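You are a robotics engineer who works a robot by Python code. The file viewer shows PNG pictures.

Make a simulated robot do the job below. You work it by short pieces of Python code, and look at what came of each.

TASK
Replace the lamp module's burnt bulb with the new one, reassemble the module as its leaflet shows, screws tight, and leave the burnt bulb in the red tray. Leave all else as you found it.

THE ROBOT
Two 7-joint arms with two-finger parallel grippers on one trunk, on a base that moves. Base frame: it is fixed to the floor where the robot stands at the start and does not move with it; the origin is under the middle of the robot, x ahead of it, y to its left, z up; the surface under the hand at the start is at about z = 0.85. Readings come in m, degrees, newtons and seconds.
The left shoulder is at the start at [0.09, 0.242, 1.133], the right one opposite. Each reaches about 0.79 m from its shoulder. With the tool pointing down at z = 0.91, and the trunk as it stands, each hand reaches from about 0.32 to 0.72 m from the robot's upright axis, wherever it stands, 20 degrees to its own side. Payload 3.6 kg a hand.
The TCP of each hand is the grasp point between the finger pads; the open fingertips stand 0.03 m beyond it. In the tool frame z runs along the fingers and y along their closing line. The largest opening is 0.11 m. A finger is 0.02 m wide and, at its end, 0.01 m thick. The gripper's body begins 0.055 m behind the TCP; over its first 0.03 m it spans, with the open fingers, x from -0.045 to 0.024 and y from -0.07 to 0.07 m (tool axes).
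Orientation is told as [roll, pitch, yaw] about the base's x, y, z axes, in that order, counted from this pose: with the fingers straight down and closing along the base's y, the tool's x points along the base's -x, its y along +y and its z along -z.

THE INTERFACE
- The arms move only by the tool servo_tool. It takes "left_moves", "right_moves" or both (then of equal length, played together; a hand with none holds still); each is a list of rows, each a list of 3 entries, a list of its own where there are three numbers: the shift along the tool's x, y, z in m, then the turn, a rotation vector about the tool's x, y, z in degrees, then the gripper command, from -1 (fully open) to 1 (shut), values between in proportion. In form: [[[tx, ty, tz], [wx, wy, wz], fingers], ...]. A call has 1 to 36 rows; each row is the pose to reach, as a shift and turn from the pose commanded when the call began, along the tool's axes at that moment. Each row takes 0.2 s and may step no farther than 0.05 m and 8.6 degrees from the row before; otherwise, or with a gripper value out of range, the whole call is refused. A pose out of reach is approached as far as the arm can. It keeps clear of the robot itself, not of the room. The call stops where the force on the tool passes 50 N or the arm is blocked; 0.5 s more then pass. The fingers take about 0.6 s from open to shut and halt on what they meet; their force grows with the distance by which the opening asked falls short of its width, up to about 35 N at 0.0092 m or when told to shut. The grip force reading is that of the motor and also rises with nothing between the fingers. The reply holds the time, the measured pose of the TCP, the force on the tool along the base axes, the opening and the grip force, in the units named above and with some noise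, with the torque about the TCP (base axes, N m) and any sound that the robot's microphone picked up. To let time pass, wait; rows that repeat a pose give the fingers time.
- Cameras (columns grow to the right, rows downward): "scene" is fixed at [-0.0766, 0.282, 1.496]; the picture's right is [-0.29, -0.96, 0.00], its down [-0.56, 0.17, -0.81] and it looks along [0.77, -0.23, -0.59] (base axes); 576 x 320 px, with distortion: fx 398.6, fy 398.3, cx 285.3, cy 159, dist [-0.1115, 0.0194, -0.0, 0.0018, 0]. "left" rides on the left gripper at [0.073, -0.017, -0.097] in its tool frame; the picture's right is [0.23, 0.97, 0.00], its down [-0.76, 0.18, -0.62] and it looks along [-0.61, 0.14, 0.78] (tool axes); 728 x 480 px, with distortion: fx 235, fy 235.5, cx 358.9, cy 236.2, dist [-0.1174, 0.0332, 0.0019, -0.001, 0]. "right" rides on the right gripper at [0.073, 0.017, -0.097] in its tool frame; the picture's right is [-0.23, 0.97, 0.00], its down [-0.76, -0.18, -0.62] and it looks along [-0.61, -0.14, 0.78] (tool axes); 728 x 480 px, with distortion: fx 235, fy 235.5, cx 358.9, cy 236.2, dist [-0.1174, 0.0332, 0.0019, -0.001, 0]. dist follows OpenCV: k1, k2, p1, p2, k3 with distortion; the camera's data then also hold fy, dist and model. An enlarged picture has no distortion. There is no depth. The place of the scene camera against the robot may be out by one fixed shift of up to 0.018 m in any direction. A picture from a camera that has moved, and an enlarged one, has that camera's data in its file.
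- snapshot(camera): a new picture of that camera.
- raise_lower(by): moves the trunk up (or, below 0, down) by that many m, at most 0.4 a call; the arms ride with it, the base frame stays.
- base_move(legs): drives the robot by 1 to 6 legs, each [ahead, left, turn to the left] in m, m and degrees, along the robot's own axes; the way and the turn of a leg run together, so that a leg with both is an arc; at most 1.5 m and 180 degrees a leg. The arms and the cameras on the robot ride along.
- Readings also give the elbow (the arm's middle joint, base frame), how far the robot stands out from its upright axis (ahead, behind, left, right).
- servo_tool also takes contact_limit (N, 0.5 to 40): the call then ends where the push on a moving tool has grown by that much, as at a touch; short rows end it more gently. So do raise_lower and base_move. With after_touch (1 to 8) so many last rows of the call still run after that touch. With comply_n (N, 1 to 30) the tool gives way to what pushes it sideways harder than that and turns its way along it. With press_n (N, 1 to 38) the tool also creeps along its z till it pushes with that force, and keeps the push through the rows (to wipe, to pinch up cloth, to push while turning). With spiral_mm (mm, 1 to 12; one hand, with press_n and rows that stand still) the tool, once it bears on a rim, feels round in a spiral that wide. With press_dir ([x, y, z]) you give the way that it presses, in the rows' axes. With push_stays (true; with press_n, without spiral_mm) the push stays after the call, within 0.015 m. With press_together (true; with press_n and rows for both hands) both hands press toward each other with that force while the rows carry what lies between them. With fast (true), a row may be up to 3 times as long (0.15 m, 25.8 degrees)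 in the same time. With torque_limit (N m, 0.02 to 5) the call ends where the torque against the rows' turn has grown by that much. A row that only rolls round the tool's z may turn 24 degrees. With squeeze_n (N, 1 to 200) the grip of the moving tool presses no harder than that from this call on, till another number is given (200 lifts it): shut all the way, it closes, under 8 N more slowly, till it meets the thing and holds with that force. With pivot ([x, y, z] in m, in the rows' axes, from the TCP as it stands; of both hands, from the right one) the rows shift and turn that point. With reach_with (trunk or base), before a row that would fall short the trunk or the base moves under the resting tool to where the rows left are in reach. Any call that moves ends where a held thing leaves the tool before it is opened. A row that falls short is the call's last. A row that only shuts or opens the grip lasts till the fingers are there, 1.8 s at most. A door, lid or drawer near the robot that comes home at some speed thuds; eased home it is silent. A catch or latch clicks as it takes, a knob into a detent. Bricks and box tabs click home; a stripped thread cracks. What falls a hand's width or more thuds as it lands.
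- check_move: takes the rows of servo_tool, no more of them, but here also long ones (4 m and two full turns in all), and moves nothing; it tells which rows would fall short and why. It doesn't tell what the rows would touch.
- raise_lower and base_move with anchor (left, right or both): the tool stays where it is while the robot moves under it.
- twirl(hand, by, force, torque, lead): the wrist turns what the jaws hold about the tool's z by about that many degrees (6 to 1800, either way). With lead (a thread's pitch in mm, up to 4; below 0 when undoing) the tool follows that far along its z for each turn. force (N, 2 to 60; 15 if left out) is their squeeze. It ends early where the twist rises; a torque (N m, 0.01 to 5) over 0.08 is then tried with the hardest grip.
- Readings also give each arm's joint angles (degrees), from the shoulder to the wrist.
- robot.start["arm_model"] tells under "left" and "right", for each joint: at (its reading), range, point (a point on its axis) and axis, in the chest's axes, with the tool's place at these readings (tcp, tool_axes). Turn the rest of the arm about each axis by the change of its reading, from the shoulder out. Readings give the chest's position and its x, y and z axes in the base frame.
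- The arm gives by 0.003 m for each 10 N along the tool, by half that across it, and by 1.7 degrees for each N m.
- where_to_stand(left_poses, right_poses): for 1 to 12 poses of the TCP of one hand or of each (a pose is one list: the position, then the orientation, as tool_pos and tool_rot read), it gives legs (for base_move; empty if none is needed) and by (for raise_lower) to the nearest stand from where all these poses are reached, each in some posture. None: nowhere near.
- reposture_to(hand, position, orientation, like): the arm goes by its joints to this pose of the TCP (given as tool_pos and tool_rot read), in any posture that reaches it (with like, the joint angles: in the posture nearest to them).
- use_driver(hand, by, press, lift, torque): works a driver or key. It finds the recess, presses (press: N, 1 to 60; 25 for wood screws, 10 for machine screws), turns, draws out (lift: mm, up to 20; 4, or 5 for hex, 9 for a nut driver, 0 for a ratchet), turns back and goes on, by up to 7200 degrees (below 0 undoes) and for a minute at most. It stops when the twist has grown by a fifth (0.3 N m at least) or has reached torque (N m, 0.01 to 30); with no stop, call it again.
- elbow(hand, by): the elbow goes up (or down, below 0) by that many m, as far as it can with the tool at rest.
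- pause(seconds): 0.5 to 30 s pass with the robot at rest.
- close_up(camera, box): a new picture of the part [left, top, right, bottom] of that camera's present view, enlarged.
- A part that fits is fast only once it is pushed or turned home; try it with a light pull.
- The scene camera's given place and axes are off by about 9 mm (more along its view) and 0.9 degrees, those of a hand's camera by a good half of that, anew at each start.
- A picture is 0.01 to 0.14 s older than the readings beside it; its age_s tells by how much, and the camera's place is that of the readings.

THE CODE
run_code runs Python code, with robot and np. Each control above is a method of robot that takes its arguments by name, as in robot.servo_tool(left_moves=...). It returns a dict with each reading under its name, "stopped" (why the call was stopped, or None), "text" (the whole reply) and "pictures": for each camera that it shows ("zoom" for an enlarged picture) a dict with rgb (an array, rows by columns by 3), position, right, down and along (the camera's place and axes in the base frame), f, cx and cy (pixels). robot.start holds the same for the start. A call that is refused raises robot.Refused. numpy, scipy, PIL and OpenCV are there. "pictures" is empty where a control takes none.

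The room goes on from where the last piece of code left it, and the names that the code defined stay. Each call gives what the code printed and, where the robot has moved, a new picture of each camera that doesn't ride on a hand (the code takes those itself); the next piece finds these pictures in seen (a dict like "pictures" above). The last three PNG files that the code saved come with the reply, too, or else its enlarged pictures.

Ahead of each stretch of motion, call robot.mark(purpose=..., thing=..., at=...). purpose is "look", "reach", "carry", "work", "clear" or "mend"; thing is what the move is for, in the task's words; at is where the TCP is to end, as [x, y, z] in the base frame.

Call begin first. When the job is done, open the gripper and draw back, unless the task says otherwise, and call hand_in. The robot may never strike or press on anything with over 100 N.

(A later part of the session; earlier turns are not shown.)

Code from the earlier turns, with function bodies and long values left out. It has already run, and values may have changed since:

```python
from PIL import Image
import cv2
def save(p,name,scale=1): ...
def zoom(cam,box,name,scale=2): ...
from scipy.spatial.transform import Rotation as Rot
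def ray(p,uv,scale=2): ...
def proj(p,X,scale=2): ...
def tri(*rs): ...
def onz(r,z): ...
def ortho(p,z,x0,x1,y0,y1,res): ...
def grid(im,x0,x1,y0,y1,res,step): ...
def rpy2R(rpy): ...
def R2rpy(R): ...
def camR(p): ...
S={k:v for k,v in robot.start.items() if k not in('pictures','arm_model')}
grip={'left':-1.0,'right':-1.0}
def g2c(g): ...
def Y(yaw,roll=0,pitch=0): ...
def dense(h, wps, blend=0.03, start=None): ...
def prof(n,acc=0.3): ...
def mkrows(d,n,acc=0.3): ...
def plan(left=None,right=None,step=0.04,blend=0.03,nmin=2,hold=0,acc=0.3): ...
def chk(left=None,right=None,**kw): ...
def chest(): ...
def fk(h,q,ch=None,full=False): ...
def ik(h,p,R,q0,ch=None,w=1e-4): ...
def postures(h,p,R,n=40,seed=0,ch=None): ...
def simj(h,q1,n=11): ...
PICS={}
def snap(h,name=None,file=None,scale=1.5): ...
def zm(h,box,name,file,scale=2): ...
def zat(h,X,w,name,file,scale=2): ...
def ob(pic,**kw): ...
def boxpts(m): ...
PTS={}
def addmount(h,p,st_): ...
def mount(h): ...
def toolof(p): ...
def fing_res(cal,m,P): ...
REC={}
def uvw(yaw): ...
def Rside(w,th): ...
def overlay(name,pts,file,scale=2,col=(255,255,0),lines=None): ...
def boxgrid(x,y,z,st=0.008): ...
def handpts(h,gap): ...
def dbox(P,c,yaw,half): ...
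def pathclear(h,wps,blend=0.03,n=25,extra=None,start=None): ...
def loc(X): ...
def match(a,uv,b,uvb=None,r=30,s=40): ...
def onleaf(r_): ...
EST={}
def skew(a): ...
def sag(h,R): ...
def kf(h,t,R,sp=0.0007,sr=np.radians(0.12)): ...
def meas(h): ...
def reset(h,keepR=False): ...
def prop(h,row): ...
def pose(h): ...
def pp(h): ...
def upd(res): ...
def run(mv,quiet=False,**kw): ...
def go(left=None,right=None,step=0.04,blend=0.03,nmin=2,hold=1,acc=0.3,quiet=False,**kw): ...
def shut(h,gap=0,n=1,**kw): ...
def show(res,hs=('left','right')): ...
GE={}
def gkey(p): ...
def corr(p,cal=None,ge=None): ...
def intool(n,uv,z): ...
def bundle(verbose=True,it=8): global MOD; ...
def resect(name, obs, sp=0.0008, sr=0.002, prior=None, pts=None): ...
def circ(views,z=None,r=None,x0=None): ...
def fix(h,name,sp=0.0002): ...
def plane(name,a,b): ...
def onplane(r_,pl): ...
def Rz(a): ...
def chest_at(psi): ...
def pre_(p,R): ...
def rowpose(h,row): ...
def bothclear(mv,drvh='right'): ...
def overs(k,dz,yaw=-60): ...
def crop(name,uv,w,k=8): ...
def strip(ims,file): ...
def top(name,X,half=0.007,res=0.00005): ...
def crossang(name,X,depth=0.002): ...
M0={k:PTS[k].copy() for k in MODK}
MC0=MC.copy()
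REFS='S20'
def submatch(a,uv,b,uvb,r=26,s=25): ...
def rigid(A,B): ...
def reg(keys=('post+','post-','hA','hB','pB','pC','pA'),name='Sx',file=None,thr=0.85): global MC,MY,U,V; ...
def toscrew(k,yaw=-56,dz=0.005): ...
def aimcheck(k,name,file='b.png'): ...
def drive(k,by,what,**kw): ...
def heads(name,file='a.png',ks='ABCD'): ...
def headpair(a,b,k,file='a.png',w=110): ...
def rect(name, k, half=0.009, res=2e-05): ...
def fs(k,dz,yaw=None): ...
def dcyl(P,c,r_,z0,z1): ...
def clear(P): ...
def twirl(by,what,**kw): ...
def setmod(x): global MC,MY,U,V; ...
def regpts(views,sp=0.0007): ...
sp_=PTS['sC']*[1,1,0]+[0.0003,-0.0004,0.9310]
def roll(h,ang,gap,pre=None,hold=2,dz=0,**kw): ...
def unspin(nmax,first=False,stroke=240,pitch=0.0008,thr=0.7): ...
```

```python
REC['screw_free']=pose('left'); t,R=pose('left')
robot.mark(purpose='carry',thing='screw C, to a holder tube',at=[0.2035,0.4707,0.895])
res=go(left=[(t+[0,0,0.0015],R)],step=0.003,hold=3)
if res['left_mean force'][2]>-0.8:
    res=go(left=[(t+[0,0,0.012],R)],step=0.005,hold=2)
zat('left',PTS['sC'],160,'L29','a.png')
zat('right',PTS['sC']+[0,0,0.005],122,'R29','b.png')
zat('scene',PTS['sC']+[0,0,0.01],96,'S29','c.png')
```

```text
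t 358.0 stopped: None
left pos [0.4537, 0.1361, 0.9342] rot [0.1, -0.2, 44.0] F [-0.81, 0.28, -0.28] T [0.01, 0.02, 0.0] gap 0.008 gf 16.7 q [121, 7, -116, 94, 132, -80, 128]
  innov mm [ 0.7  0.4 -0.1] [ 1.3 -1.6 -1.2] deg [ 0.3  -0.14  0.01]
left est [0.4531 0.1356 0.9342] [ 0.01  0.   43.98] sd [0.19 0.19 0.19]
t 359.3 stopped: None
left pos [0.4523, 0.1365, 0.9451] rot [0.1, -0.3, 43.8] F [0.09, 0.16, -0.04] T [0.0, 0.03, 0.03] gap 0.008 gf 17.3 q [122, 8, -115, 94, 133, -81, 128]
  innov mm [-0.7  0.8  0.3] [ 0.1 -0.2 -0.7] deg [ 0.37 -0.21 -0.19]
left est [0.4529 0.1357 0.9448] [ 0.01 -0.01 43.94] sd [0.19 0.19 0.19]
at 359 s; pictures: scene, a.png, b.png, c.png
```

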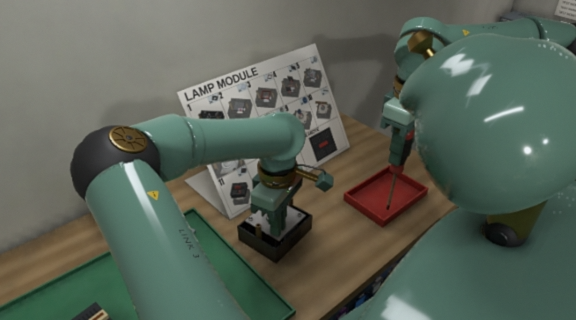

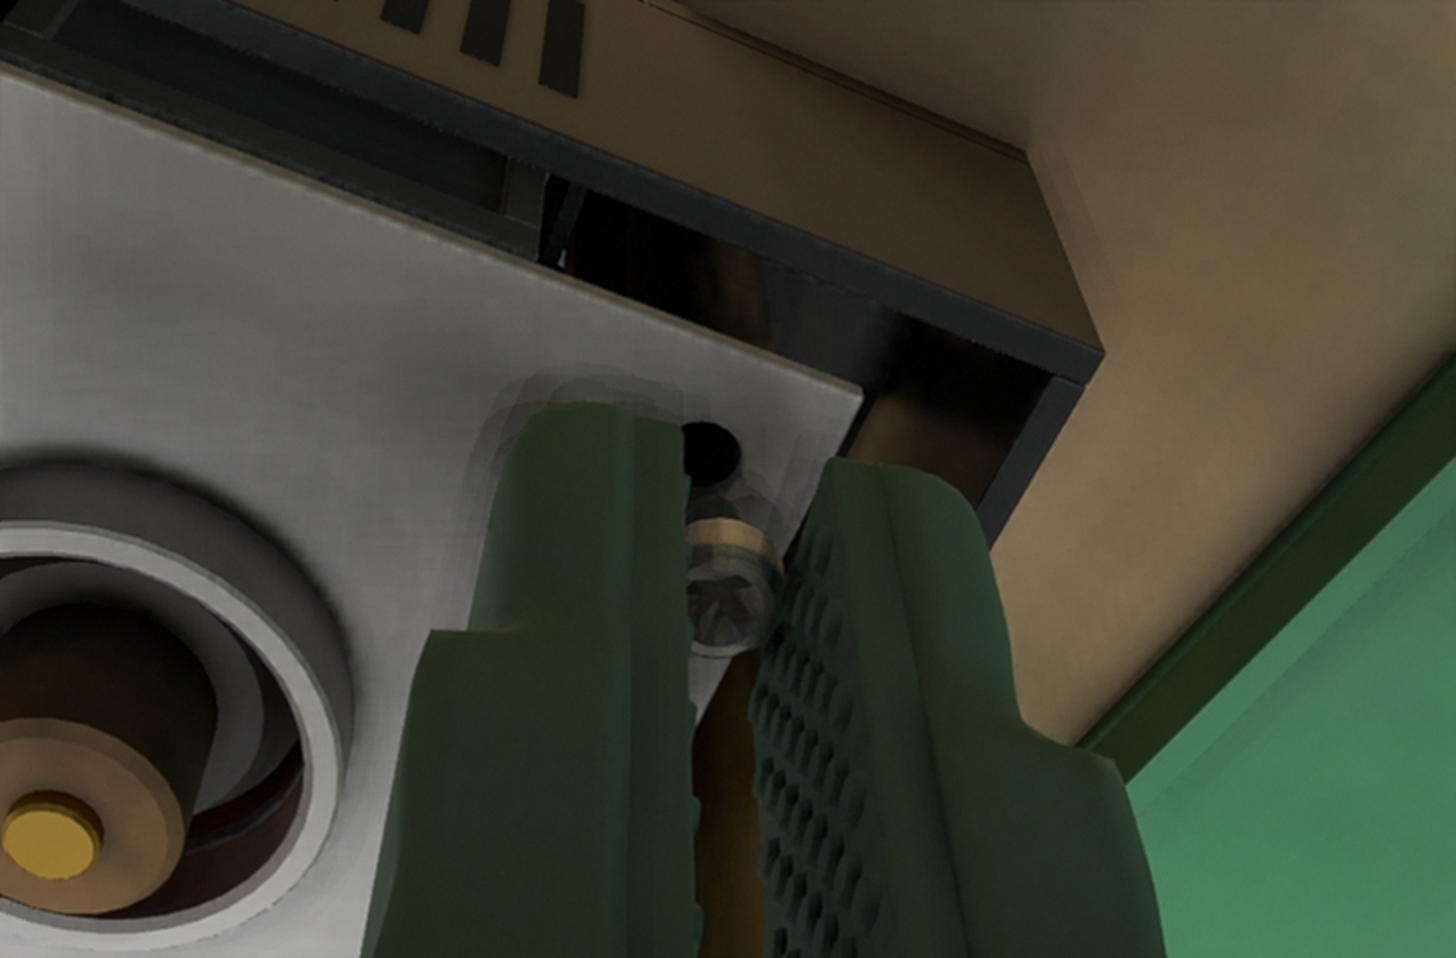

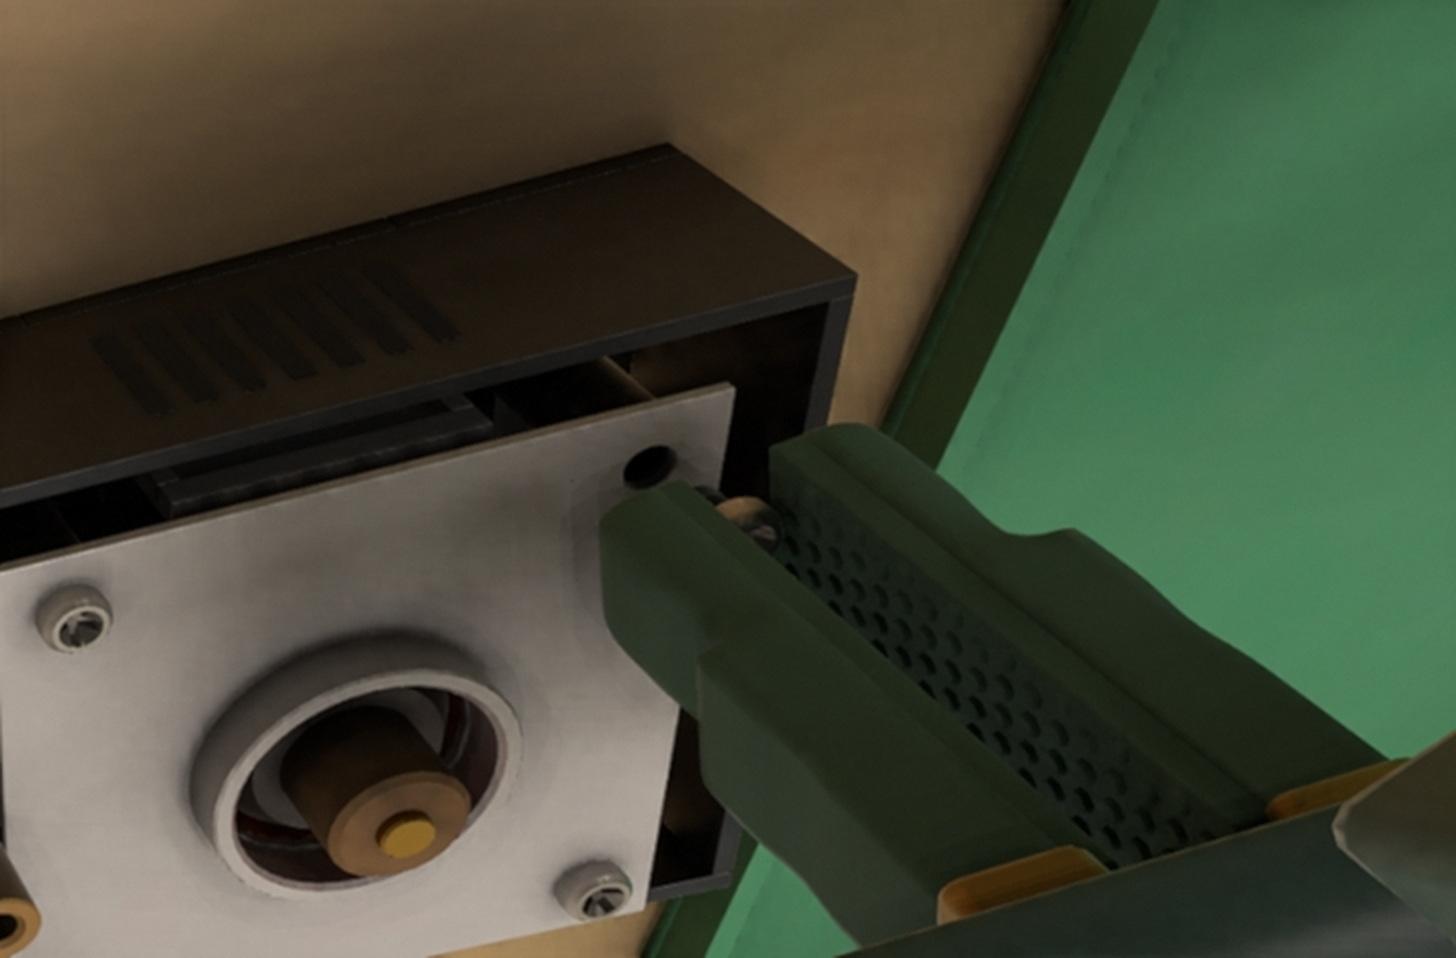

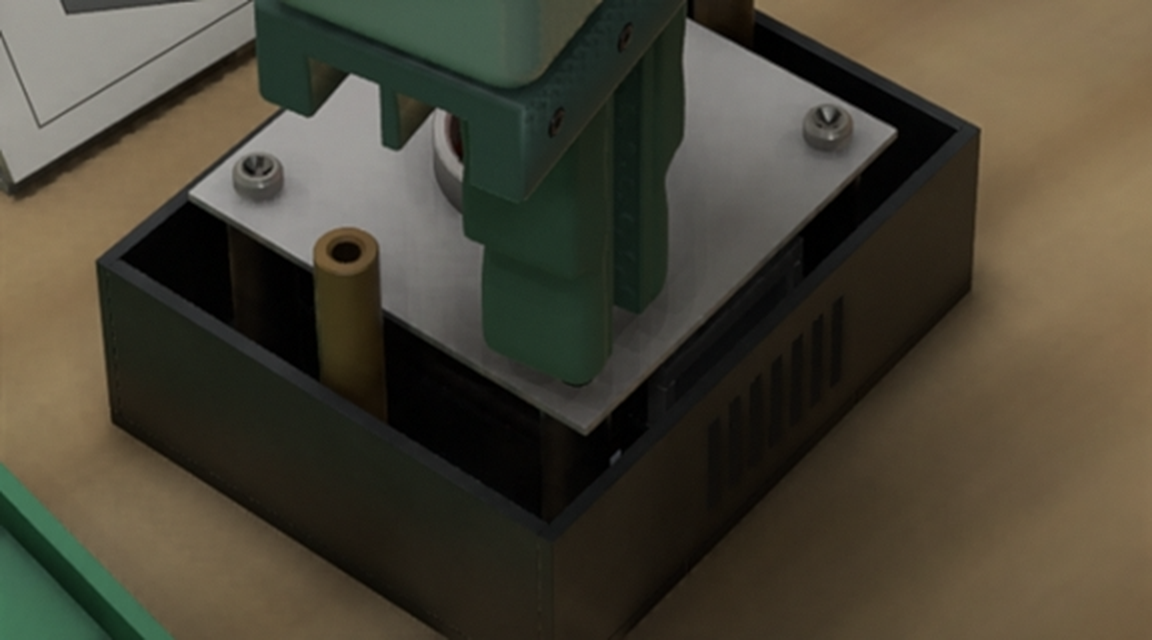

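```python
print(intool('L29',(722,612),0.0265))
t,R=pose('left'); TY=-67
go(left=[(t+[0,0,0.03],R),([0.215,0.455,0.965],Y(TY)),([0.2035,0.4707,0.916],Y(TY))],step=0.04,blend=0.03)
zm('left',[210,0,530,260],'L30','a.png')
```

```text
[-1.2091  0.4858 26.5   ]
t 365.3 stopped: None
left pos [0.2029, 0.471, 0.9157] rot [-0.1, -0.1, -67.0] F [1.0, -0.8, -0.1] T [-0.01, 0.01, 0.01] gap 0.008 gf 17.4 q [114, 96, -108, 135, 119, -106, -10]
  innov mm [-0.6  0.3 -0.3] [-0.2  1.  -0. ] deg [-0.13  0.05 -0.  ]
left est [0.2032 0.471  0.9159] [ -0.08  -0.07 -66.95] sd [0.37 0.36 0.38]
at 365 s; pictures: scene, a.png
```

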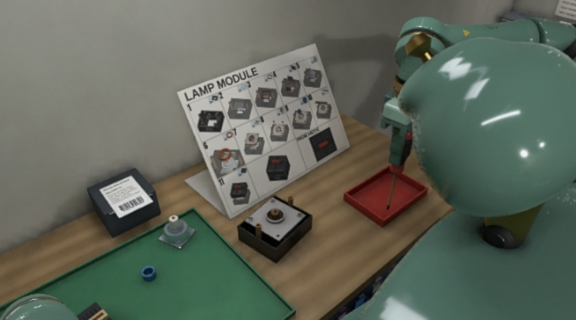

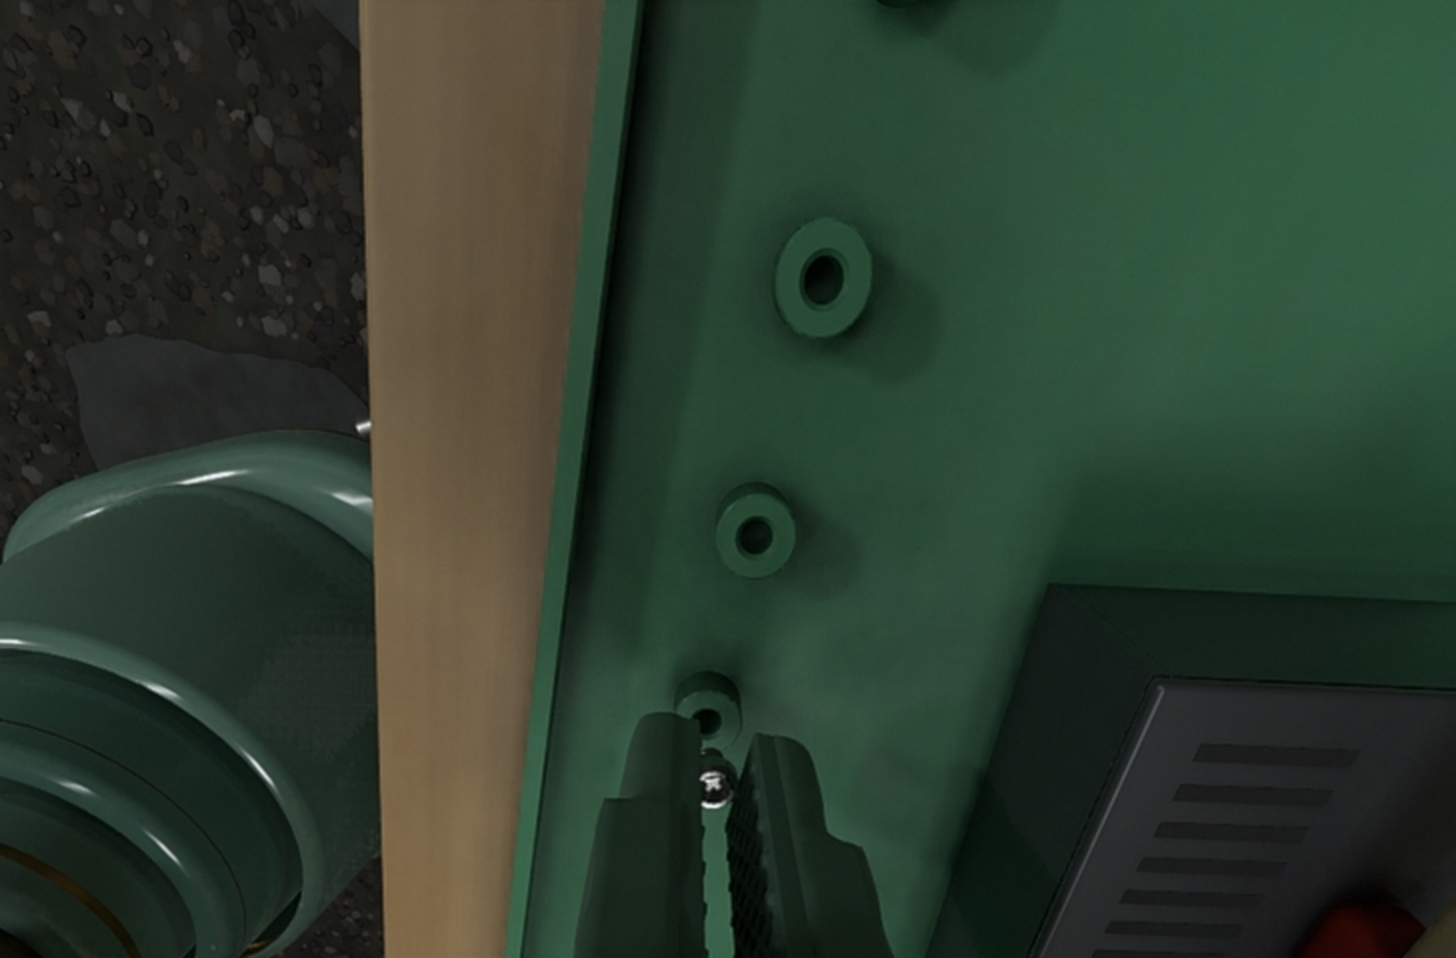

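```python
def useest(name):
    p=PICS[name]; t,R=pose(p['cam']); t0,R0_=toolof(p); GE[gkey(p)]=np.r_[t-t0,Rot.from_matrix(R@R0_.T).as_rotvec()]; return corr(p)
c30=useest('L30'); c5=corr(PICS['L5'])
print(tri(ray(c30,(708,720)),ray(c5,(542,770))),tri(ray(c30,(755,536)),ray(c5,(588,356))))
for z in(0.861,0.863,0.865):
    T=[onz(ray(c30,uv),z) for uv in((708,720),(755,536),(822,277))]; print(z,np.array(T).round(4).tolist(),np.linalg.norm(np.diff(T,axis=0),axis=1)*1000)
zm('left',[305,140,427,236],'L31','a.png')
```

```text
(array([0.2032, 0.4698, 0.8634]), [np.float64(0.2), np.float64(0.2)]) (array([0.1888, 0.5026, 0.8634]), [np.float64(0.1), np.float64(0.1)])
0.861 [[0.204, 0.4691, 0.861], [0.1894, 0.5023, 0.861], [0.1747, 0.536, 0.861]] [36.3026 36.7852]
0.863 [[0.2033, 0.4698, 0.863], [0.1889, 0.5026, 0.863], [0.1744, 0.5359, 0.863]] [35.7974 36.2732]
0.865 [[0.2027, 0.4706, 0.865], [0.1885, 0.5029, 0.865], [0.1742, 0.5357, 0.865]] [35.2921 35.7612]
at 365 s; pictures: a.png
```

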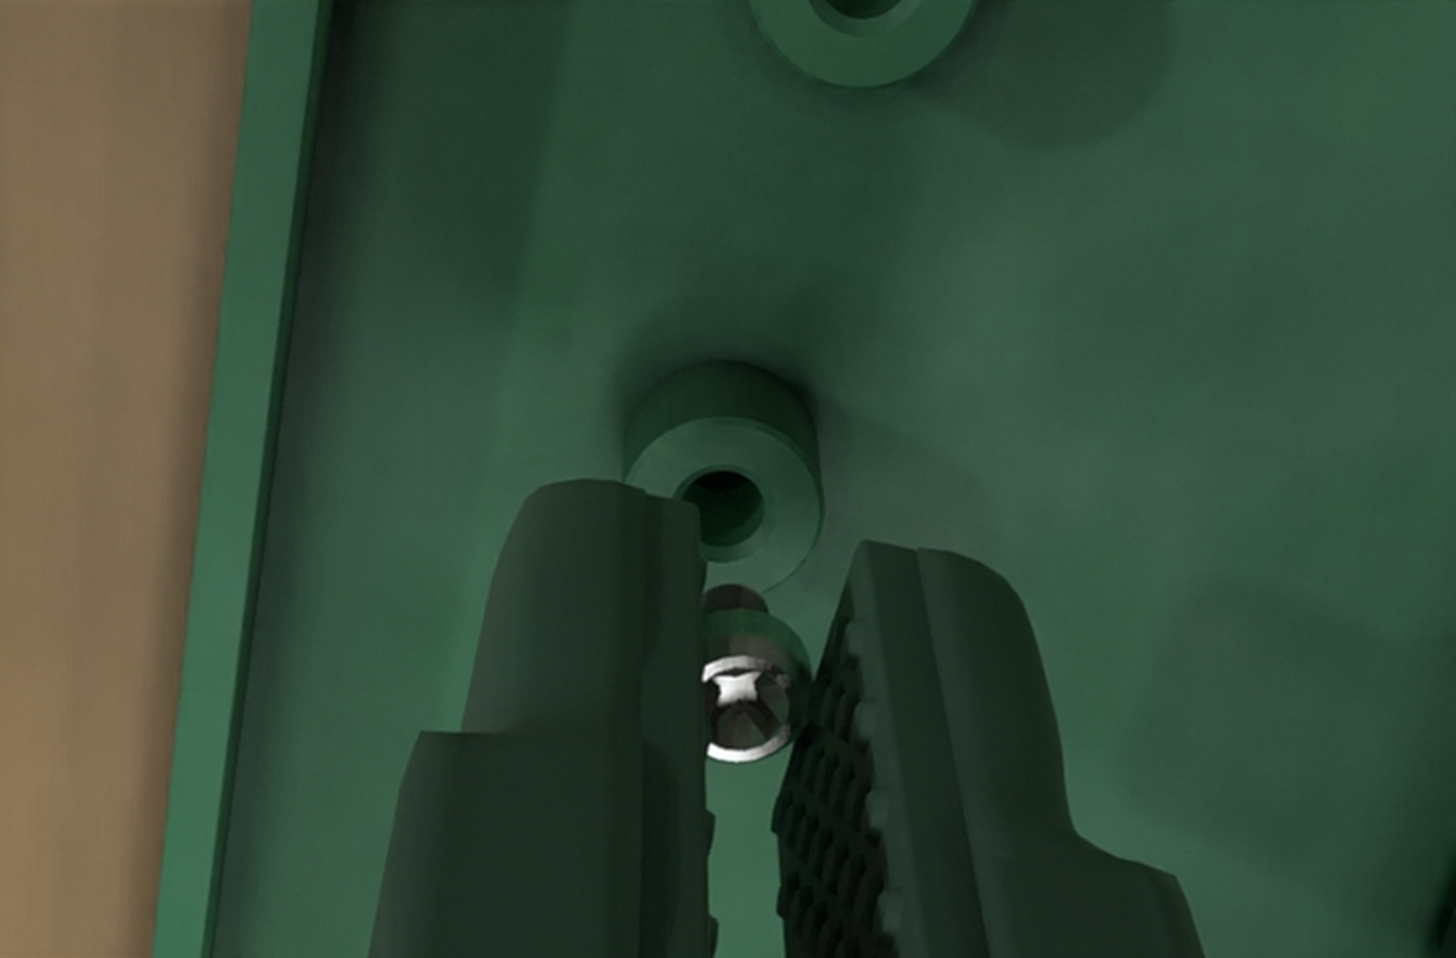

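```python
c=useest('L31'); T1_=onz(ray(c,(724,511)),0.8632); hs=intool('L31',(741,709),0.0265)/1000; print(T1_,hs*1000)
TUBE=[T1_,onz(ray(c30,(755,536)),0.8632),onz(ray(c30,(822,277)),0.8632)]; TUBE.append(TUBE[2]+(TUBE[2]-TUBE[0])/2); print(np.array(TUBE))
def inhole(X,off,z_pre,z_end,lim=3,R=None):
    R=pose('left')[1] if R is None else R; xy=(np.array(X)-R@np.r_[off[:2],0])[:2]
    return go(left=[([*xy,z_pre],R),([*xy,z_end],R)],step=0.004,blend=0.003,contact_limit=lim,acc=0.1)
inhole(T1_,[hs[0]+0.0002,0.0002],0.906,0.8915,R=Y(TY))
zm('left',[305,160,427,256],'L32','a.png')
```

```text
[0.2037 0.4695 0.8632] [-1.0291  0.3027 26.5   ]
[[0.2037 0.4695 0.8632]
 [0.1889 0.5026 0.8632]
 [0.1744 0.5358 0.8632]
 [0.1598 0.569  0.8632]]
t 367.0 stopped: stopped in row 6 (left hand): the force on the tool changed by as much as was asked; the commanded pose now lies on the row's line, as far along as the tool got
left pos [0.2029, 0.4702, 0.9008] rot [-0.2, -0.1, -67.0] F [-1.0, -0.3, 0.5] T [0.0, -0.02, 0.02] gap 0.008 gf 17.6 q [112, 95, -109, 135, 115, -102, -12]
  | stopped in row 6 (left hand): the force on the tool changed by as much as was asked; the commanded pose now lies on the row's line, as far along as the tool got
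left est [0.2034 0.4697 0.9007] [ -0.15  -0.13 -66.91] sd [0.49 0.49 0.49]
at 367 s; pictures: scene, a.png
```

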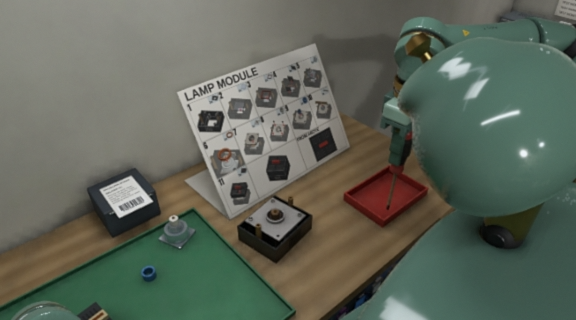

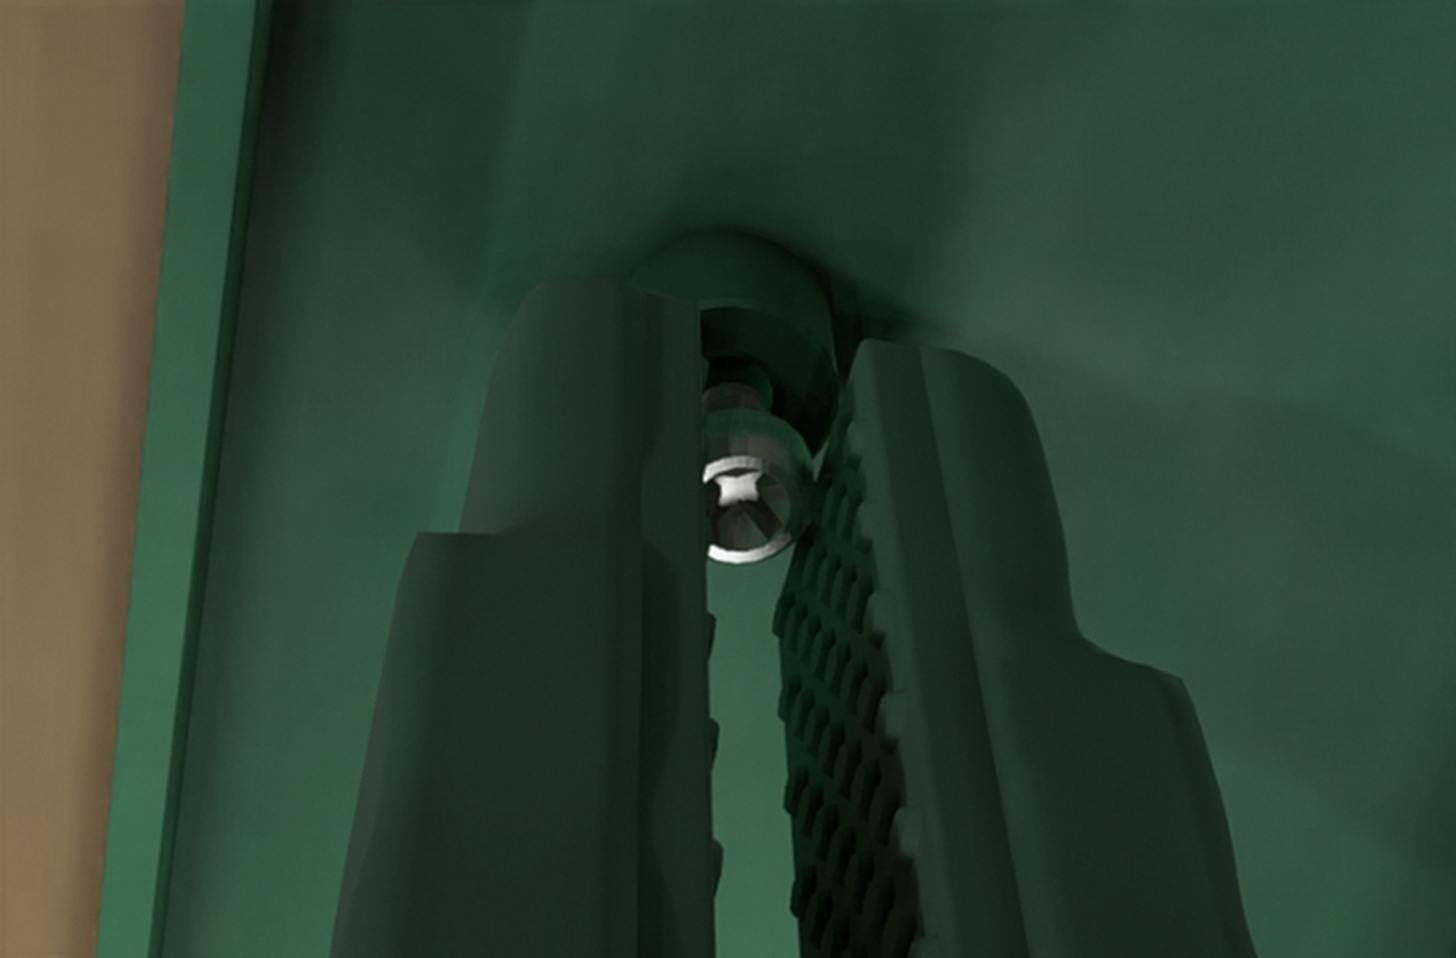

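```python
def bright(im,g=0.55):
    a=np.asarray(im).astype(float)/255; return Image.fromarray((np.clip(a/np.percentile(a,99),0,1)**g*255).astype(np.uint8))
def avgzoom(h,box,name,n=6):
    ps=[zm(h,box,name,None) for i in range(n)]; ps[-1]['rgb']=np.mean([np.asarray(p['rgb'],float) for p in ps],0); PICS[name]=ps[-1]; return ps[-1]
avgzoom('left',[305,160,427,256],'L32')
strip([bright(crop('L31',(735,610),150,5)),bright(crop('L32',(735,410),150,5))],'a.png')
```

```text
at 367 s; pictures: a.png
```

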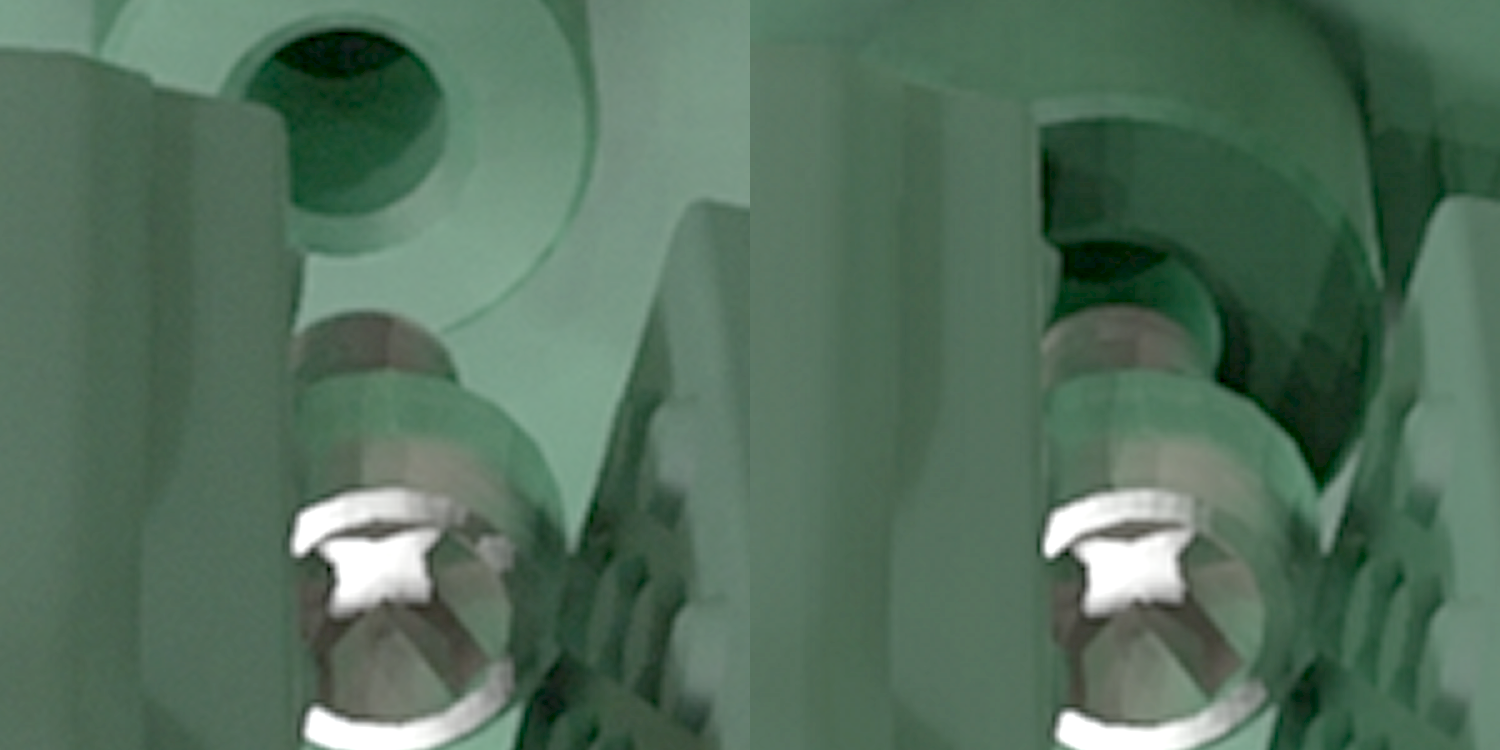

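```python
t,R=pose('left'); d=R@[0.0009,-0.0003,0]
go(left=[(t+d+[0,0,0.0003],R),(np.r_[(t+d)[:2],0.8915],R)],step=0.003,blend=0.001,contact_limit=3.5,acc=0.1)
avgzoom('left',[305,160,427,256],'L33'); bright(crop('L33',(735,440),220,4)).save('a.png')
```

```text
t 368.5 stopped: stopped in row 5 (left hand): the force on the tool changed by as much as was asked; the commanded pose now lies on the row's line, as far along as the tool got
left pos [0.2034, 0.4714, 0.8933] rot [-0.1, -0.1, -67.0] F [0.0, 0.6, 2.1] T [0.01, -0.02, 0.03] gap 0.008 gf 16.8 q [111, 95, -110, 134, 114, -101, -12]
  | stopped in row 5 (left hand): the force on the tool changed by as much as was asked; the commanded pose now lies on the row's line, as far along as the tool got
left est [0.2031 0.4716 0.893 ] [ -0.1   -0.11 -66.92] sd [0.49 0.49 0.49]
at 368 s; pictures: scene, a.png
```

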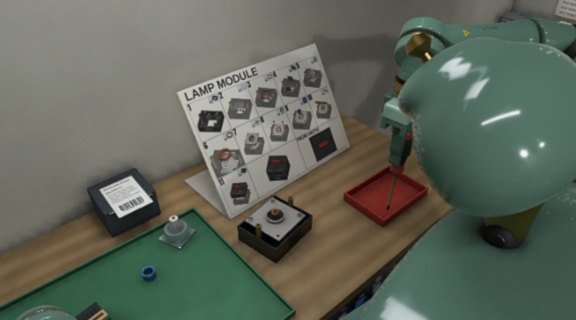

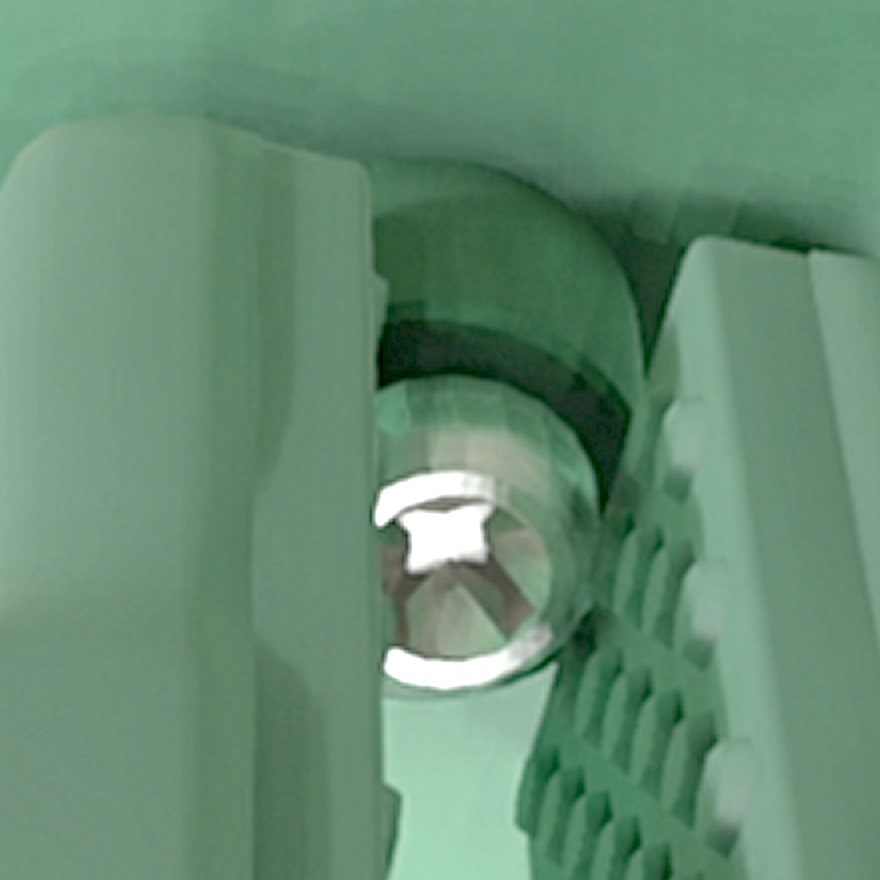

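```python
REC['tube0']=pose('left')
def reg(keys=('post+','post-','hA','hB','hC','hD','pB','pC','pA','pD'),name='Sx',file=None,thr=0.85):
    u,v=proj(corr(PICS['S0']),np.r_[MC0,0.90],1)[0]; hh=110*320/576
    zm('scene',[u-55,v-hh/2,u+55,v+hh/2],name,file); c0=corr(PICS[REFS]); c=corr(PICS[name]); A=[];B=[];ks=[]
    for k in keys:
        uv,mx=submatch(REFS,proj(c0,REFP[k])[0],name,proj(c,PTS[k])[0],r=20,s=18)
        if mx>thr: A.append(M0[k][:2]-MC0); B.append(onz(ray(c,uv),M0[k][2])[:2]-MC0); ks.append(k)
    A=np.array(A);B=np.array(B)
    while len(A)>=2:
        Rm,t,th=rigid(A,B); e=np.linalg.norm(A@Rm.T+t-B,axis=1)
        if e.max()<0.0004 or len(A)==2: break
        i=e.argmax(); A=np.delete(A,i,0); B=np.delete(B,i,0); ks.pop(i)
    if len(A)<3: print('reg failed',ks); return
    setmod(np.r_[t,th]); print('module shift mm',(t*1000).round(2),'turn',round(np.degrees(th),2),ks,'res',(e.max()*1000).round(2))
# reference: the unhidden view S19, resampled to this zoom
REFS='Sref'; REFP={k:v.copy() for k,v in M0.items()}
u,v=proj(corr(PICS['S0']),np.r_[MC0,0.90],1)[0]; hh=110*320/576
pn=zm('scene',[u-55,v-hh/2,u+55,v+hh/2],'Sx',None); po=PICS['S19']; k_=pn['f']/po['f']
Aff=np.array([[k_,0,pn['cx']-k_*po['cx']],[0,k_,pn['cy']-k_*po['cy']]])
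PICS['Sref']=dict(pn,rgb=cv2.warpAffine(np.asarray(po['rgb']).astype(np.uint8),Aff,(576,320),flags=cv2.INTER_CUBIC))
reg()
robot.mark(purpose='clear',thing='screw C in its tube',at=(pose('left')[0]+[0,0,0.04]).tolist())
shut('left',0.016,quiet=True)
avgzoom('left',[305,160,427,256],'L34',3); bright(crop('L34',(735,440),220,3)).save('b.png')
SY=-196
def toscrewL(k,hz=0.9385):
    t,R=pose('left'); X=PTS['s'+k]
    robot.mark(purpose='reach',thing='screw %s, with the fingers'%k,at=[*X[:2],0.9305])
    go(left=[(t+[0,0,0.05],R),([*(0.5*(X[:2]+t[:2])+[0,-0.04]),0.985],Y(-125)),([*X[:2],0.972],Y(SY)),([*X[:2],hz],Y(SY),0.016)],step=0.043,blend=0.025,acc=0.2)
toscrewL('D')
zat('left',PTS['sD'],220,'L35','a.png')
```

```text
module shift mm [0.01 2.57] turn 1.28 ['post+', 'post-', 'hB', 'hD', 'pB', 'pC', 'pA', 'pD'] res 0.27
t 374.3 stopped: None
left pos [0.5139, 0.1788, 0.9402] rot [-0.2, -0.2, 164.0] F [0.0, -0.8, -0.6] T [0.0, -0.03, -0.01] gap 0.0161 gf 0.2 q [95, 11, -80, 79, 123, -120, -105]
  innov mm [0.9 1.8 1.7] [-0.9 -1.  -1.4] deg [ 0.25  0.14 -0.  ]
left est [0.5133 0.1777 0.9388] [ -0.15  -0.18 164.03] sd [0.41 0.42 0.43]
at 374 s; pictures: scene, b.png, a.png
```

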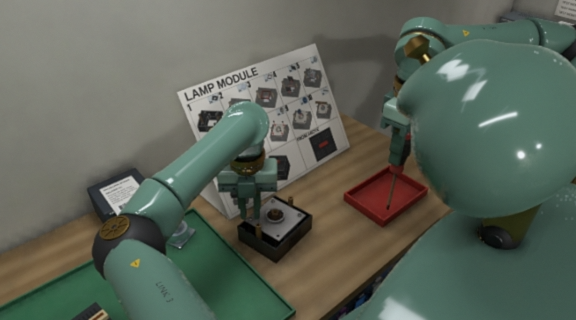

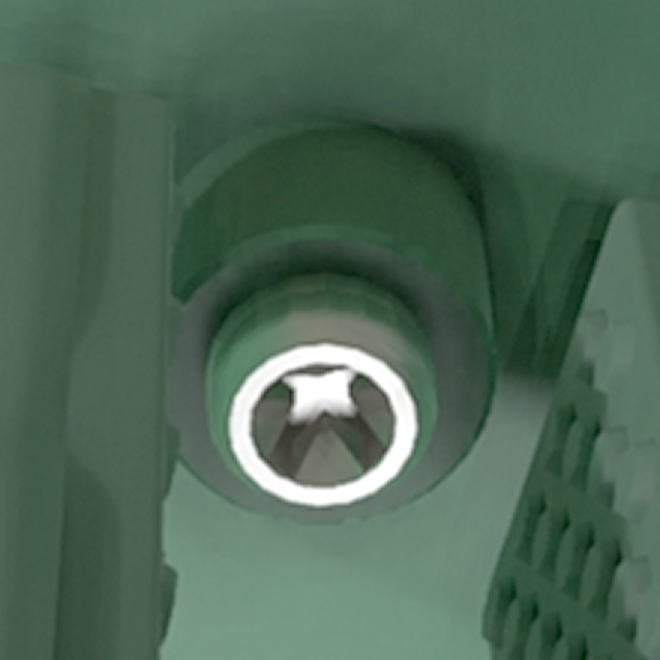

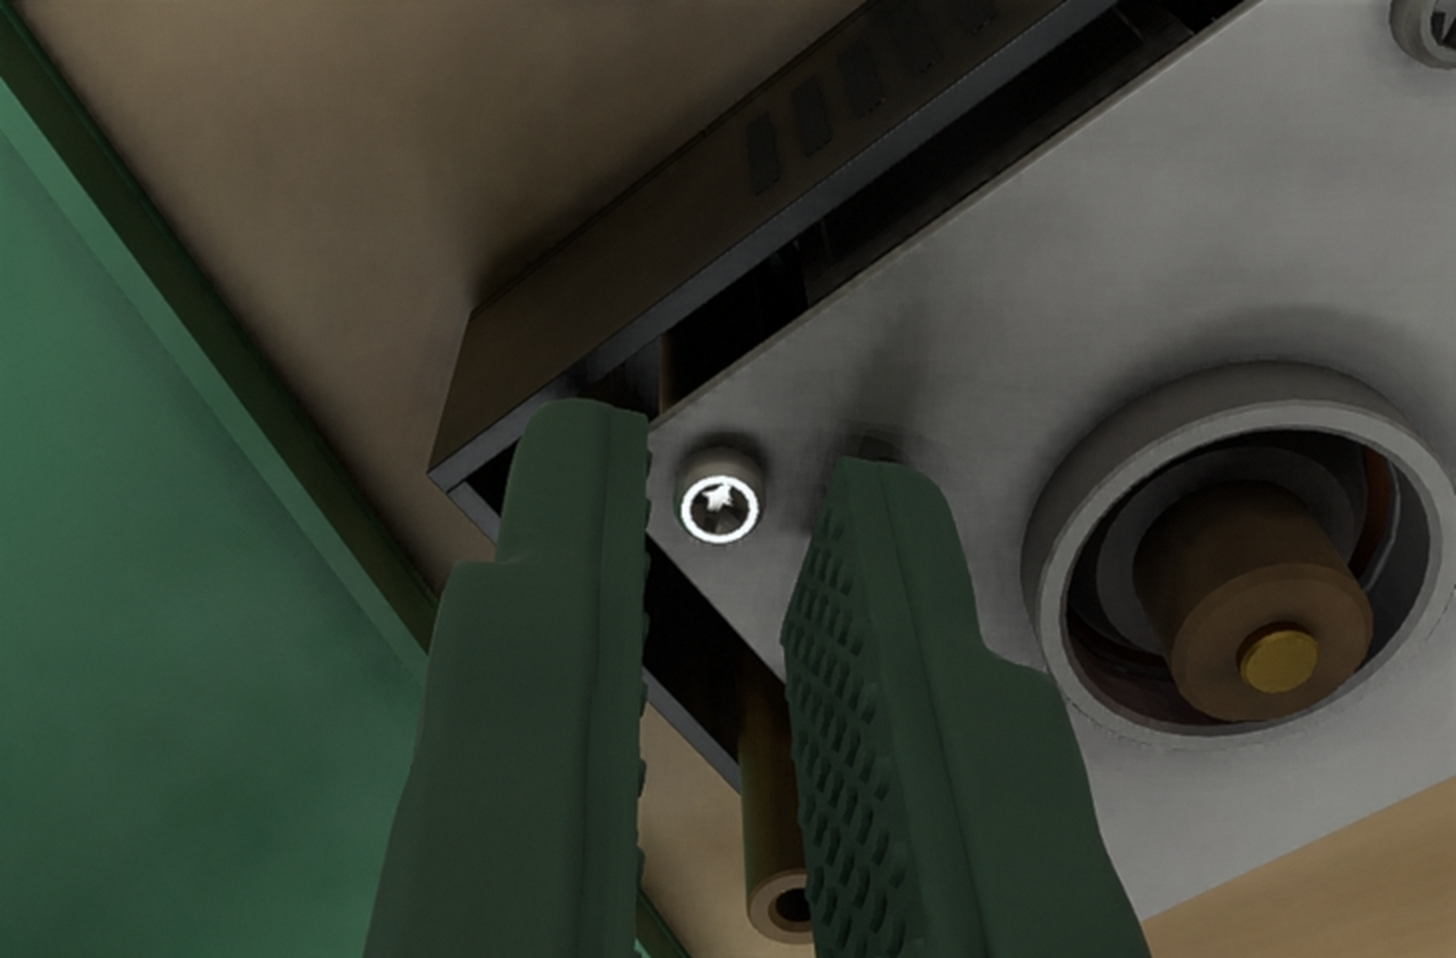

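```python
P2=dict(PTS); P2['hd']=PTS['sD']+[0,0,0.00066]
cl=resect('L35',dict(hd=(719,510),hD=(427,472),tip=(1279,660)),prior=pose('left'),sp=0.0006,pts=P2)
def tips(t,R,g): return [t+R@np.array([a*0.0097,b*(g/2+0.00095),0.0299]) for a in(1,-1) for b in(1,-1)]
zat('scene',PTS['sD']+[0,0,0.005],96,'St',None); overlay('St',tips(cl['tt'],cl['tR'],0.0161)+[P2['hd']],'a.png')
Image.open('a.png').crop((376,170,776,450)).resize((1200,840),Image.LANCZOS).save('a.png')
print(cl['tR'].T@(P2['hd']-cl['tt'])*1000)
```

```text
L35 err mm [ 1.2 -0.1  0.6] deg [-0.09 -0.11  0.04] res 0.9 tcp [0.5138 0.177  0.9386] [ -0.16  -0.19 164.09]
[-0.6948  0.3871 34.6978]
at 374 s; pictures: a.png
```

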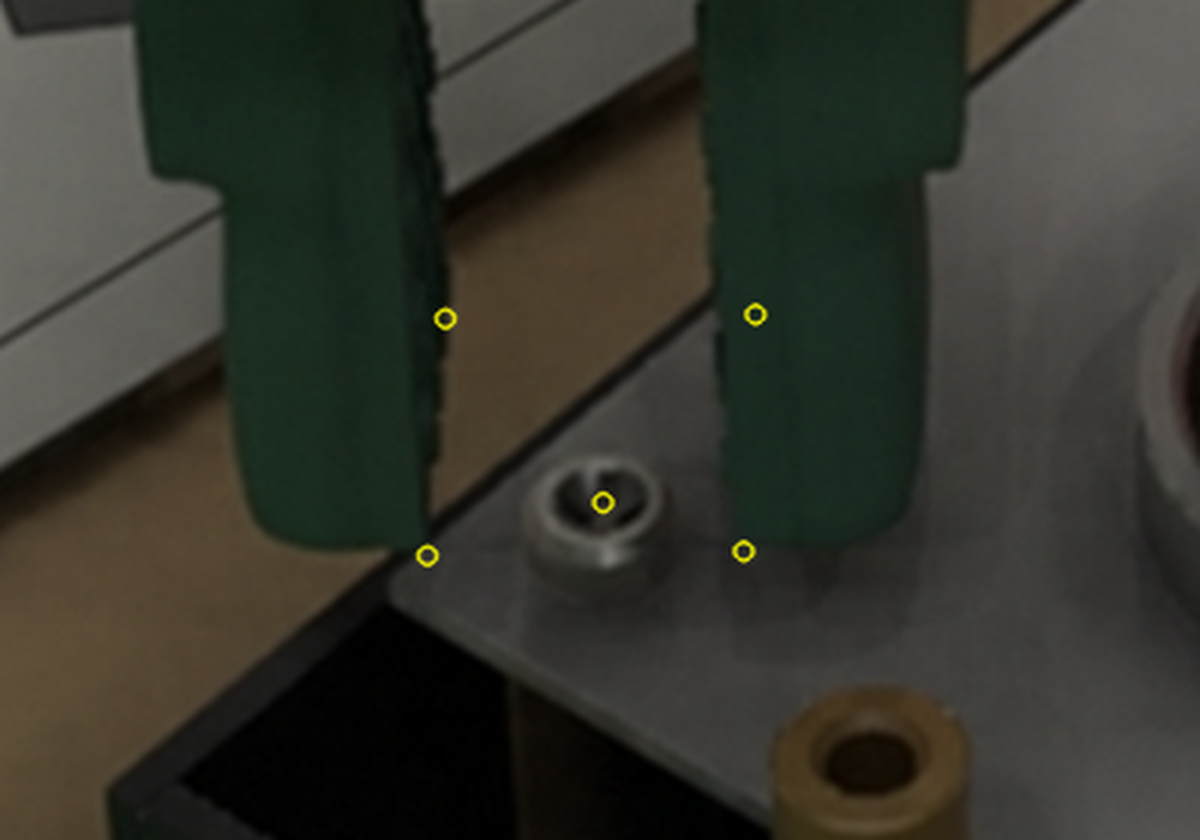

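```python
def grabhead(name,X,z):
    fix('left',name); R=Y(SY)
    go(left=[([*X[:2],z],R,0.0145)],step=0.005,hold=0,quiet=True,nmin=3)
    print(S['left_ft_force'])
grabhead('L35',P2['hd'],0.9304)
robot.mark(purpose='work',thing='screw D, spun out with the fingers',at=pose('left')[0].tolist())
unspin(5,first=True,stroke=260)
zm('left',[290,160,450,266],'L36','a.png')
```

```text
left est [0.5138 0.1771 0.9386] [ -0.16  -0.19 164.05] sd [0.19 0.19 0.19]
[0.2, -0.4, -0.9]
roll -260 t 379.1 z 0.9304 pos [0.5122, 0.1777, 0.9303] yaw 64.0 F [0.07, -0.23, -0.23] T [-0.01, 0.05, 0.02] gap 0.0077 gf 26.0 q7 132.5 []
at 379 s; pictures: scene, a.png
```

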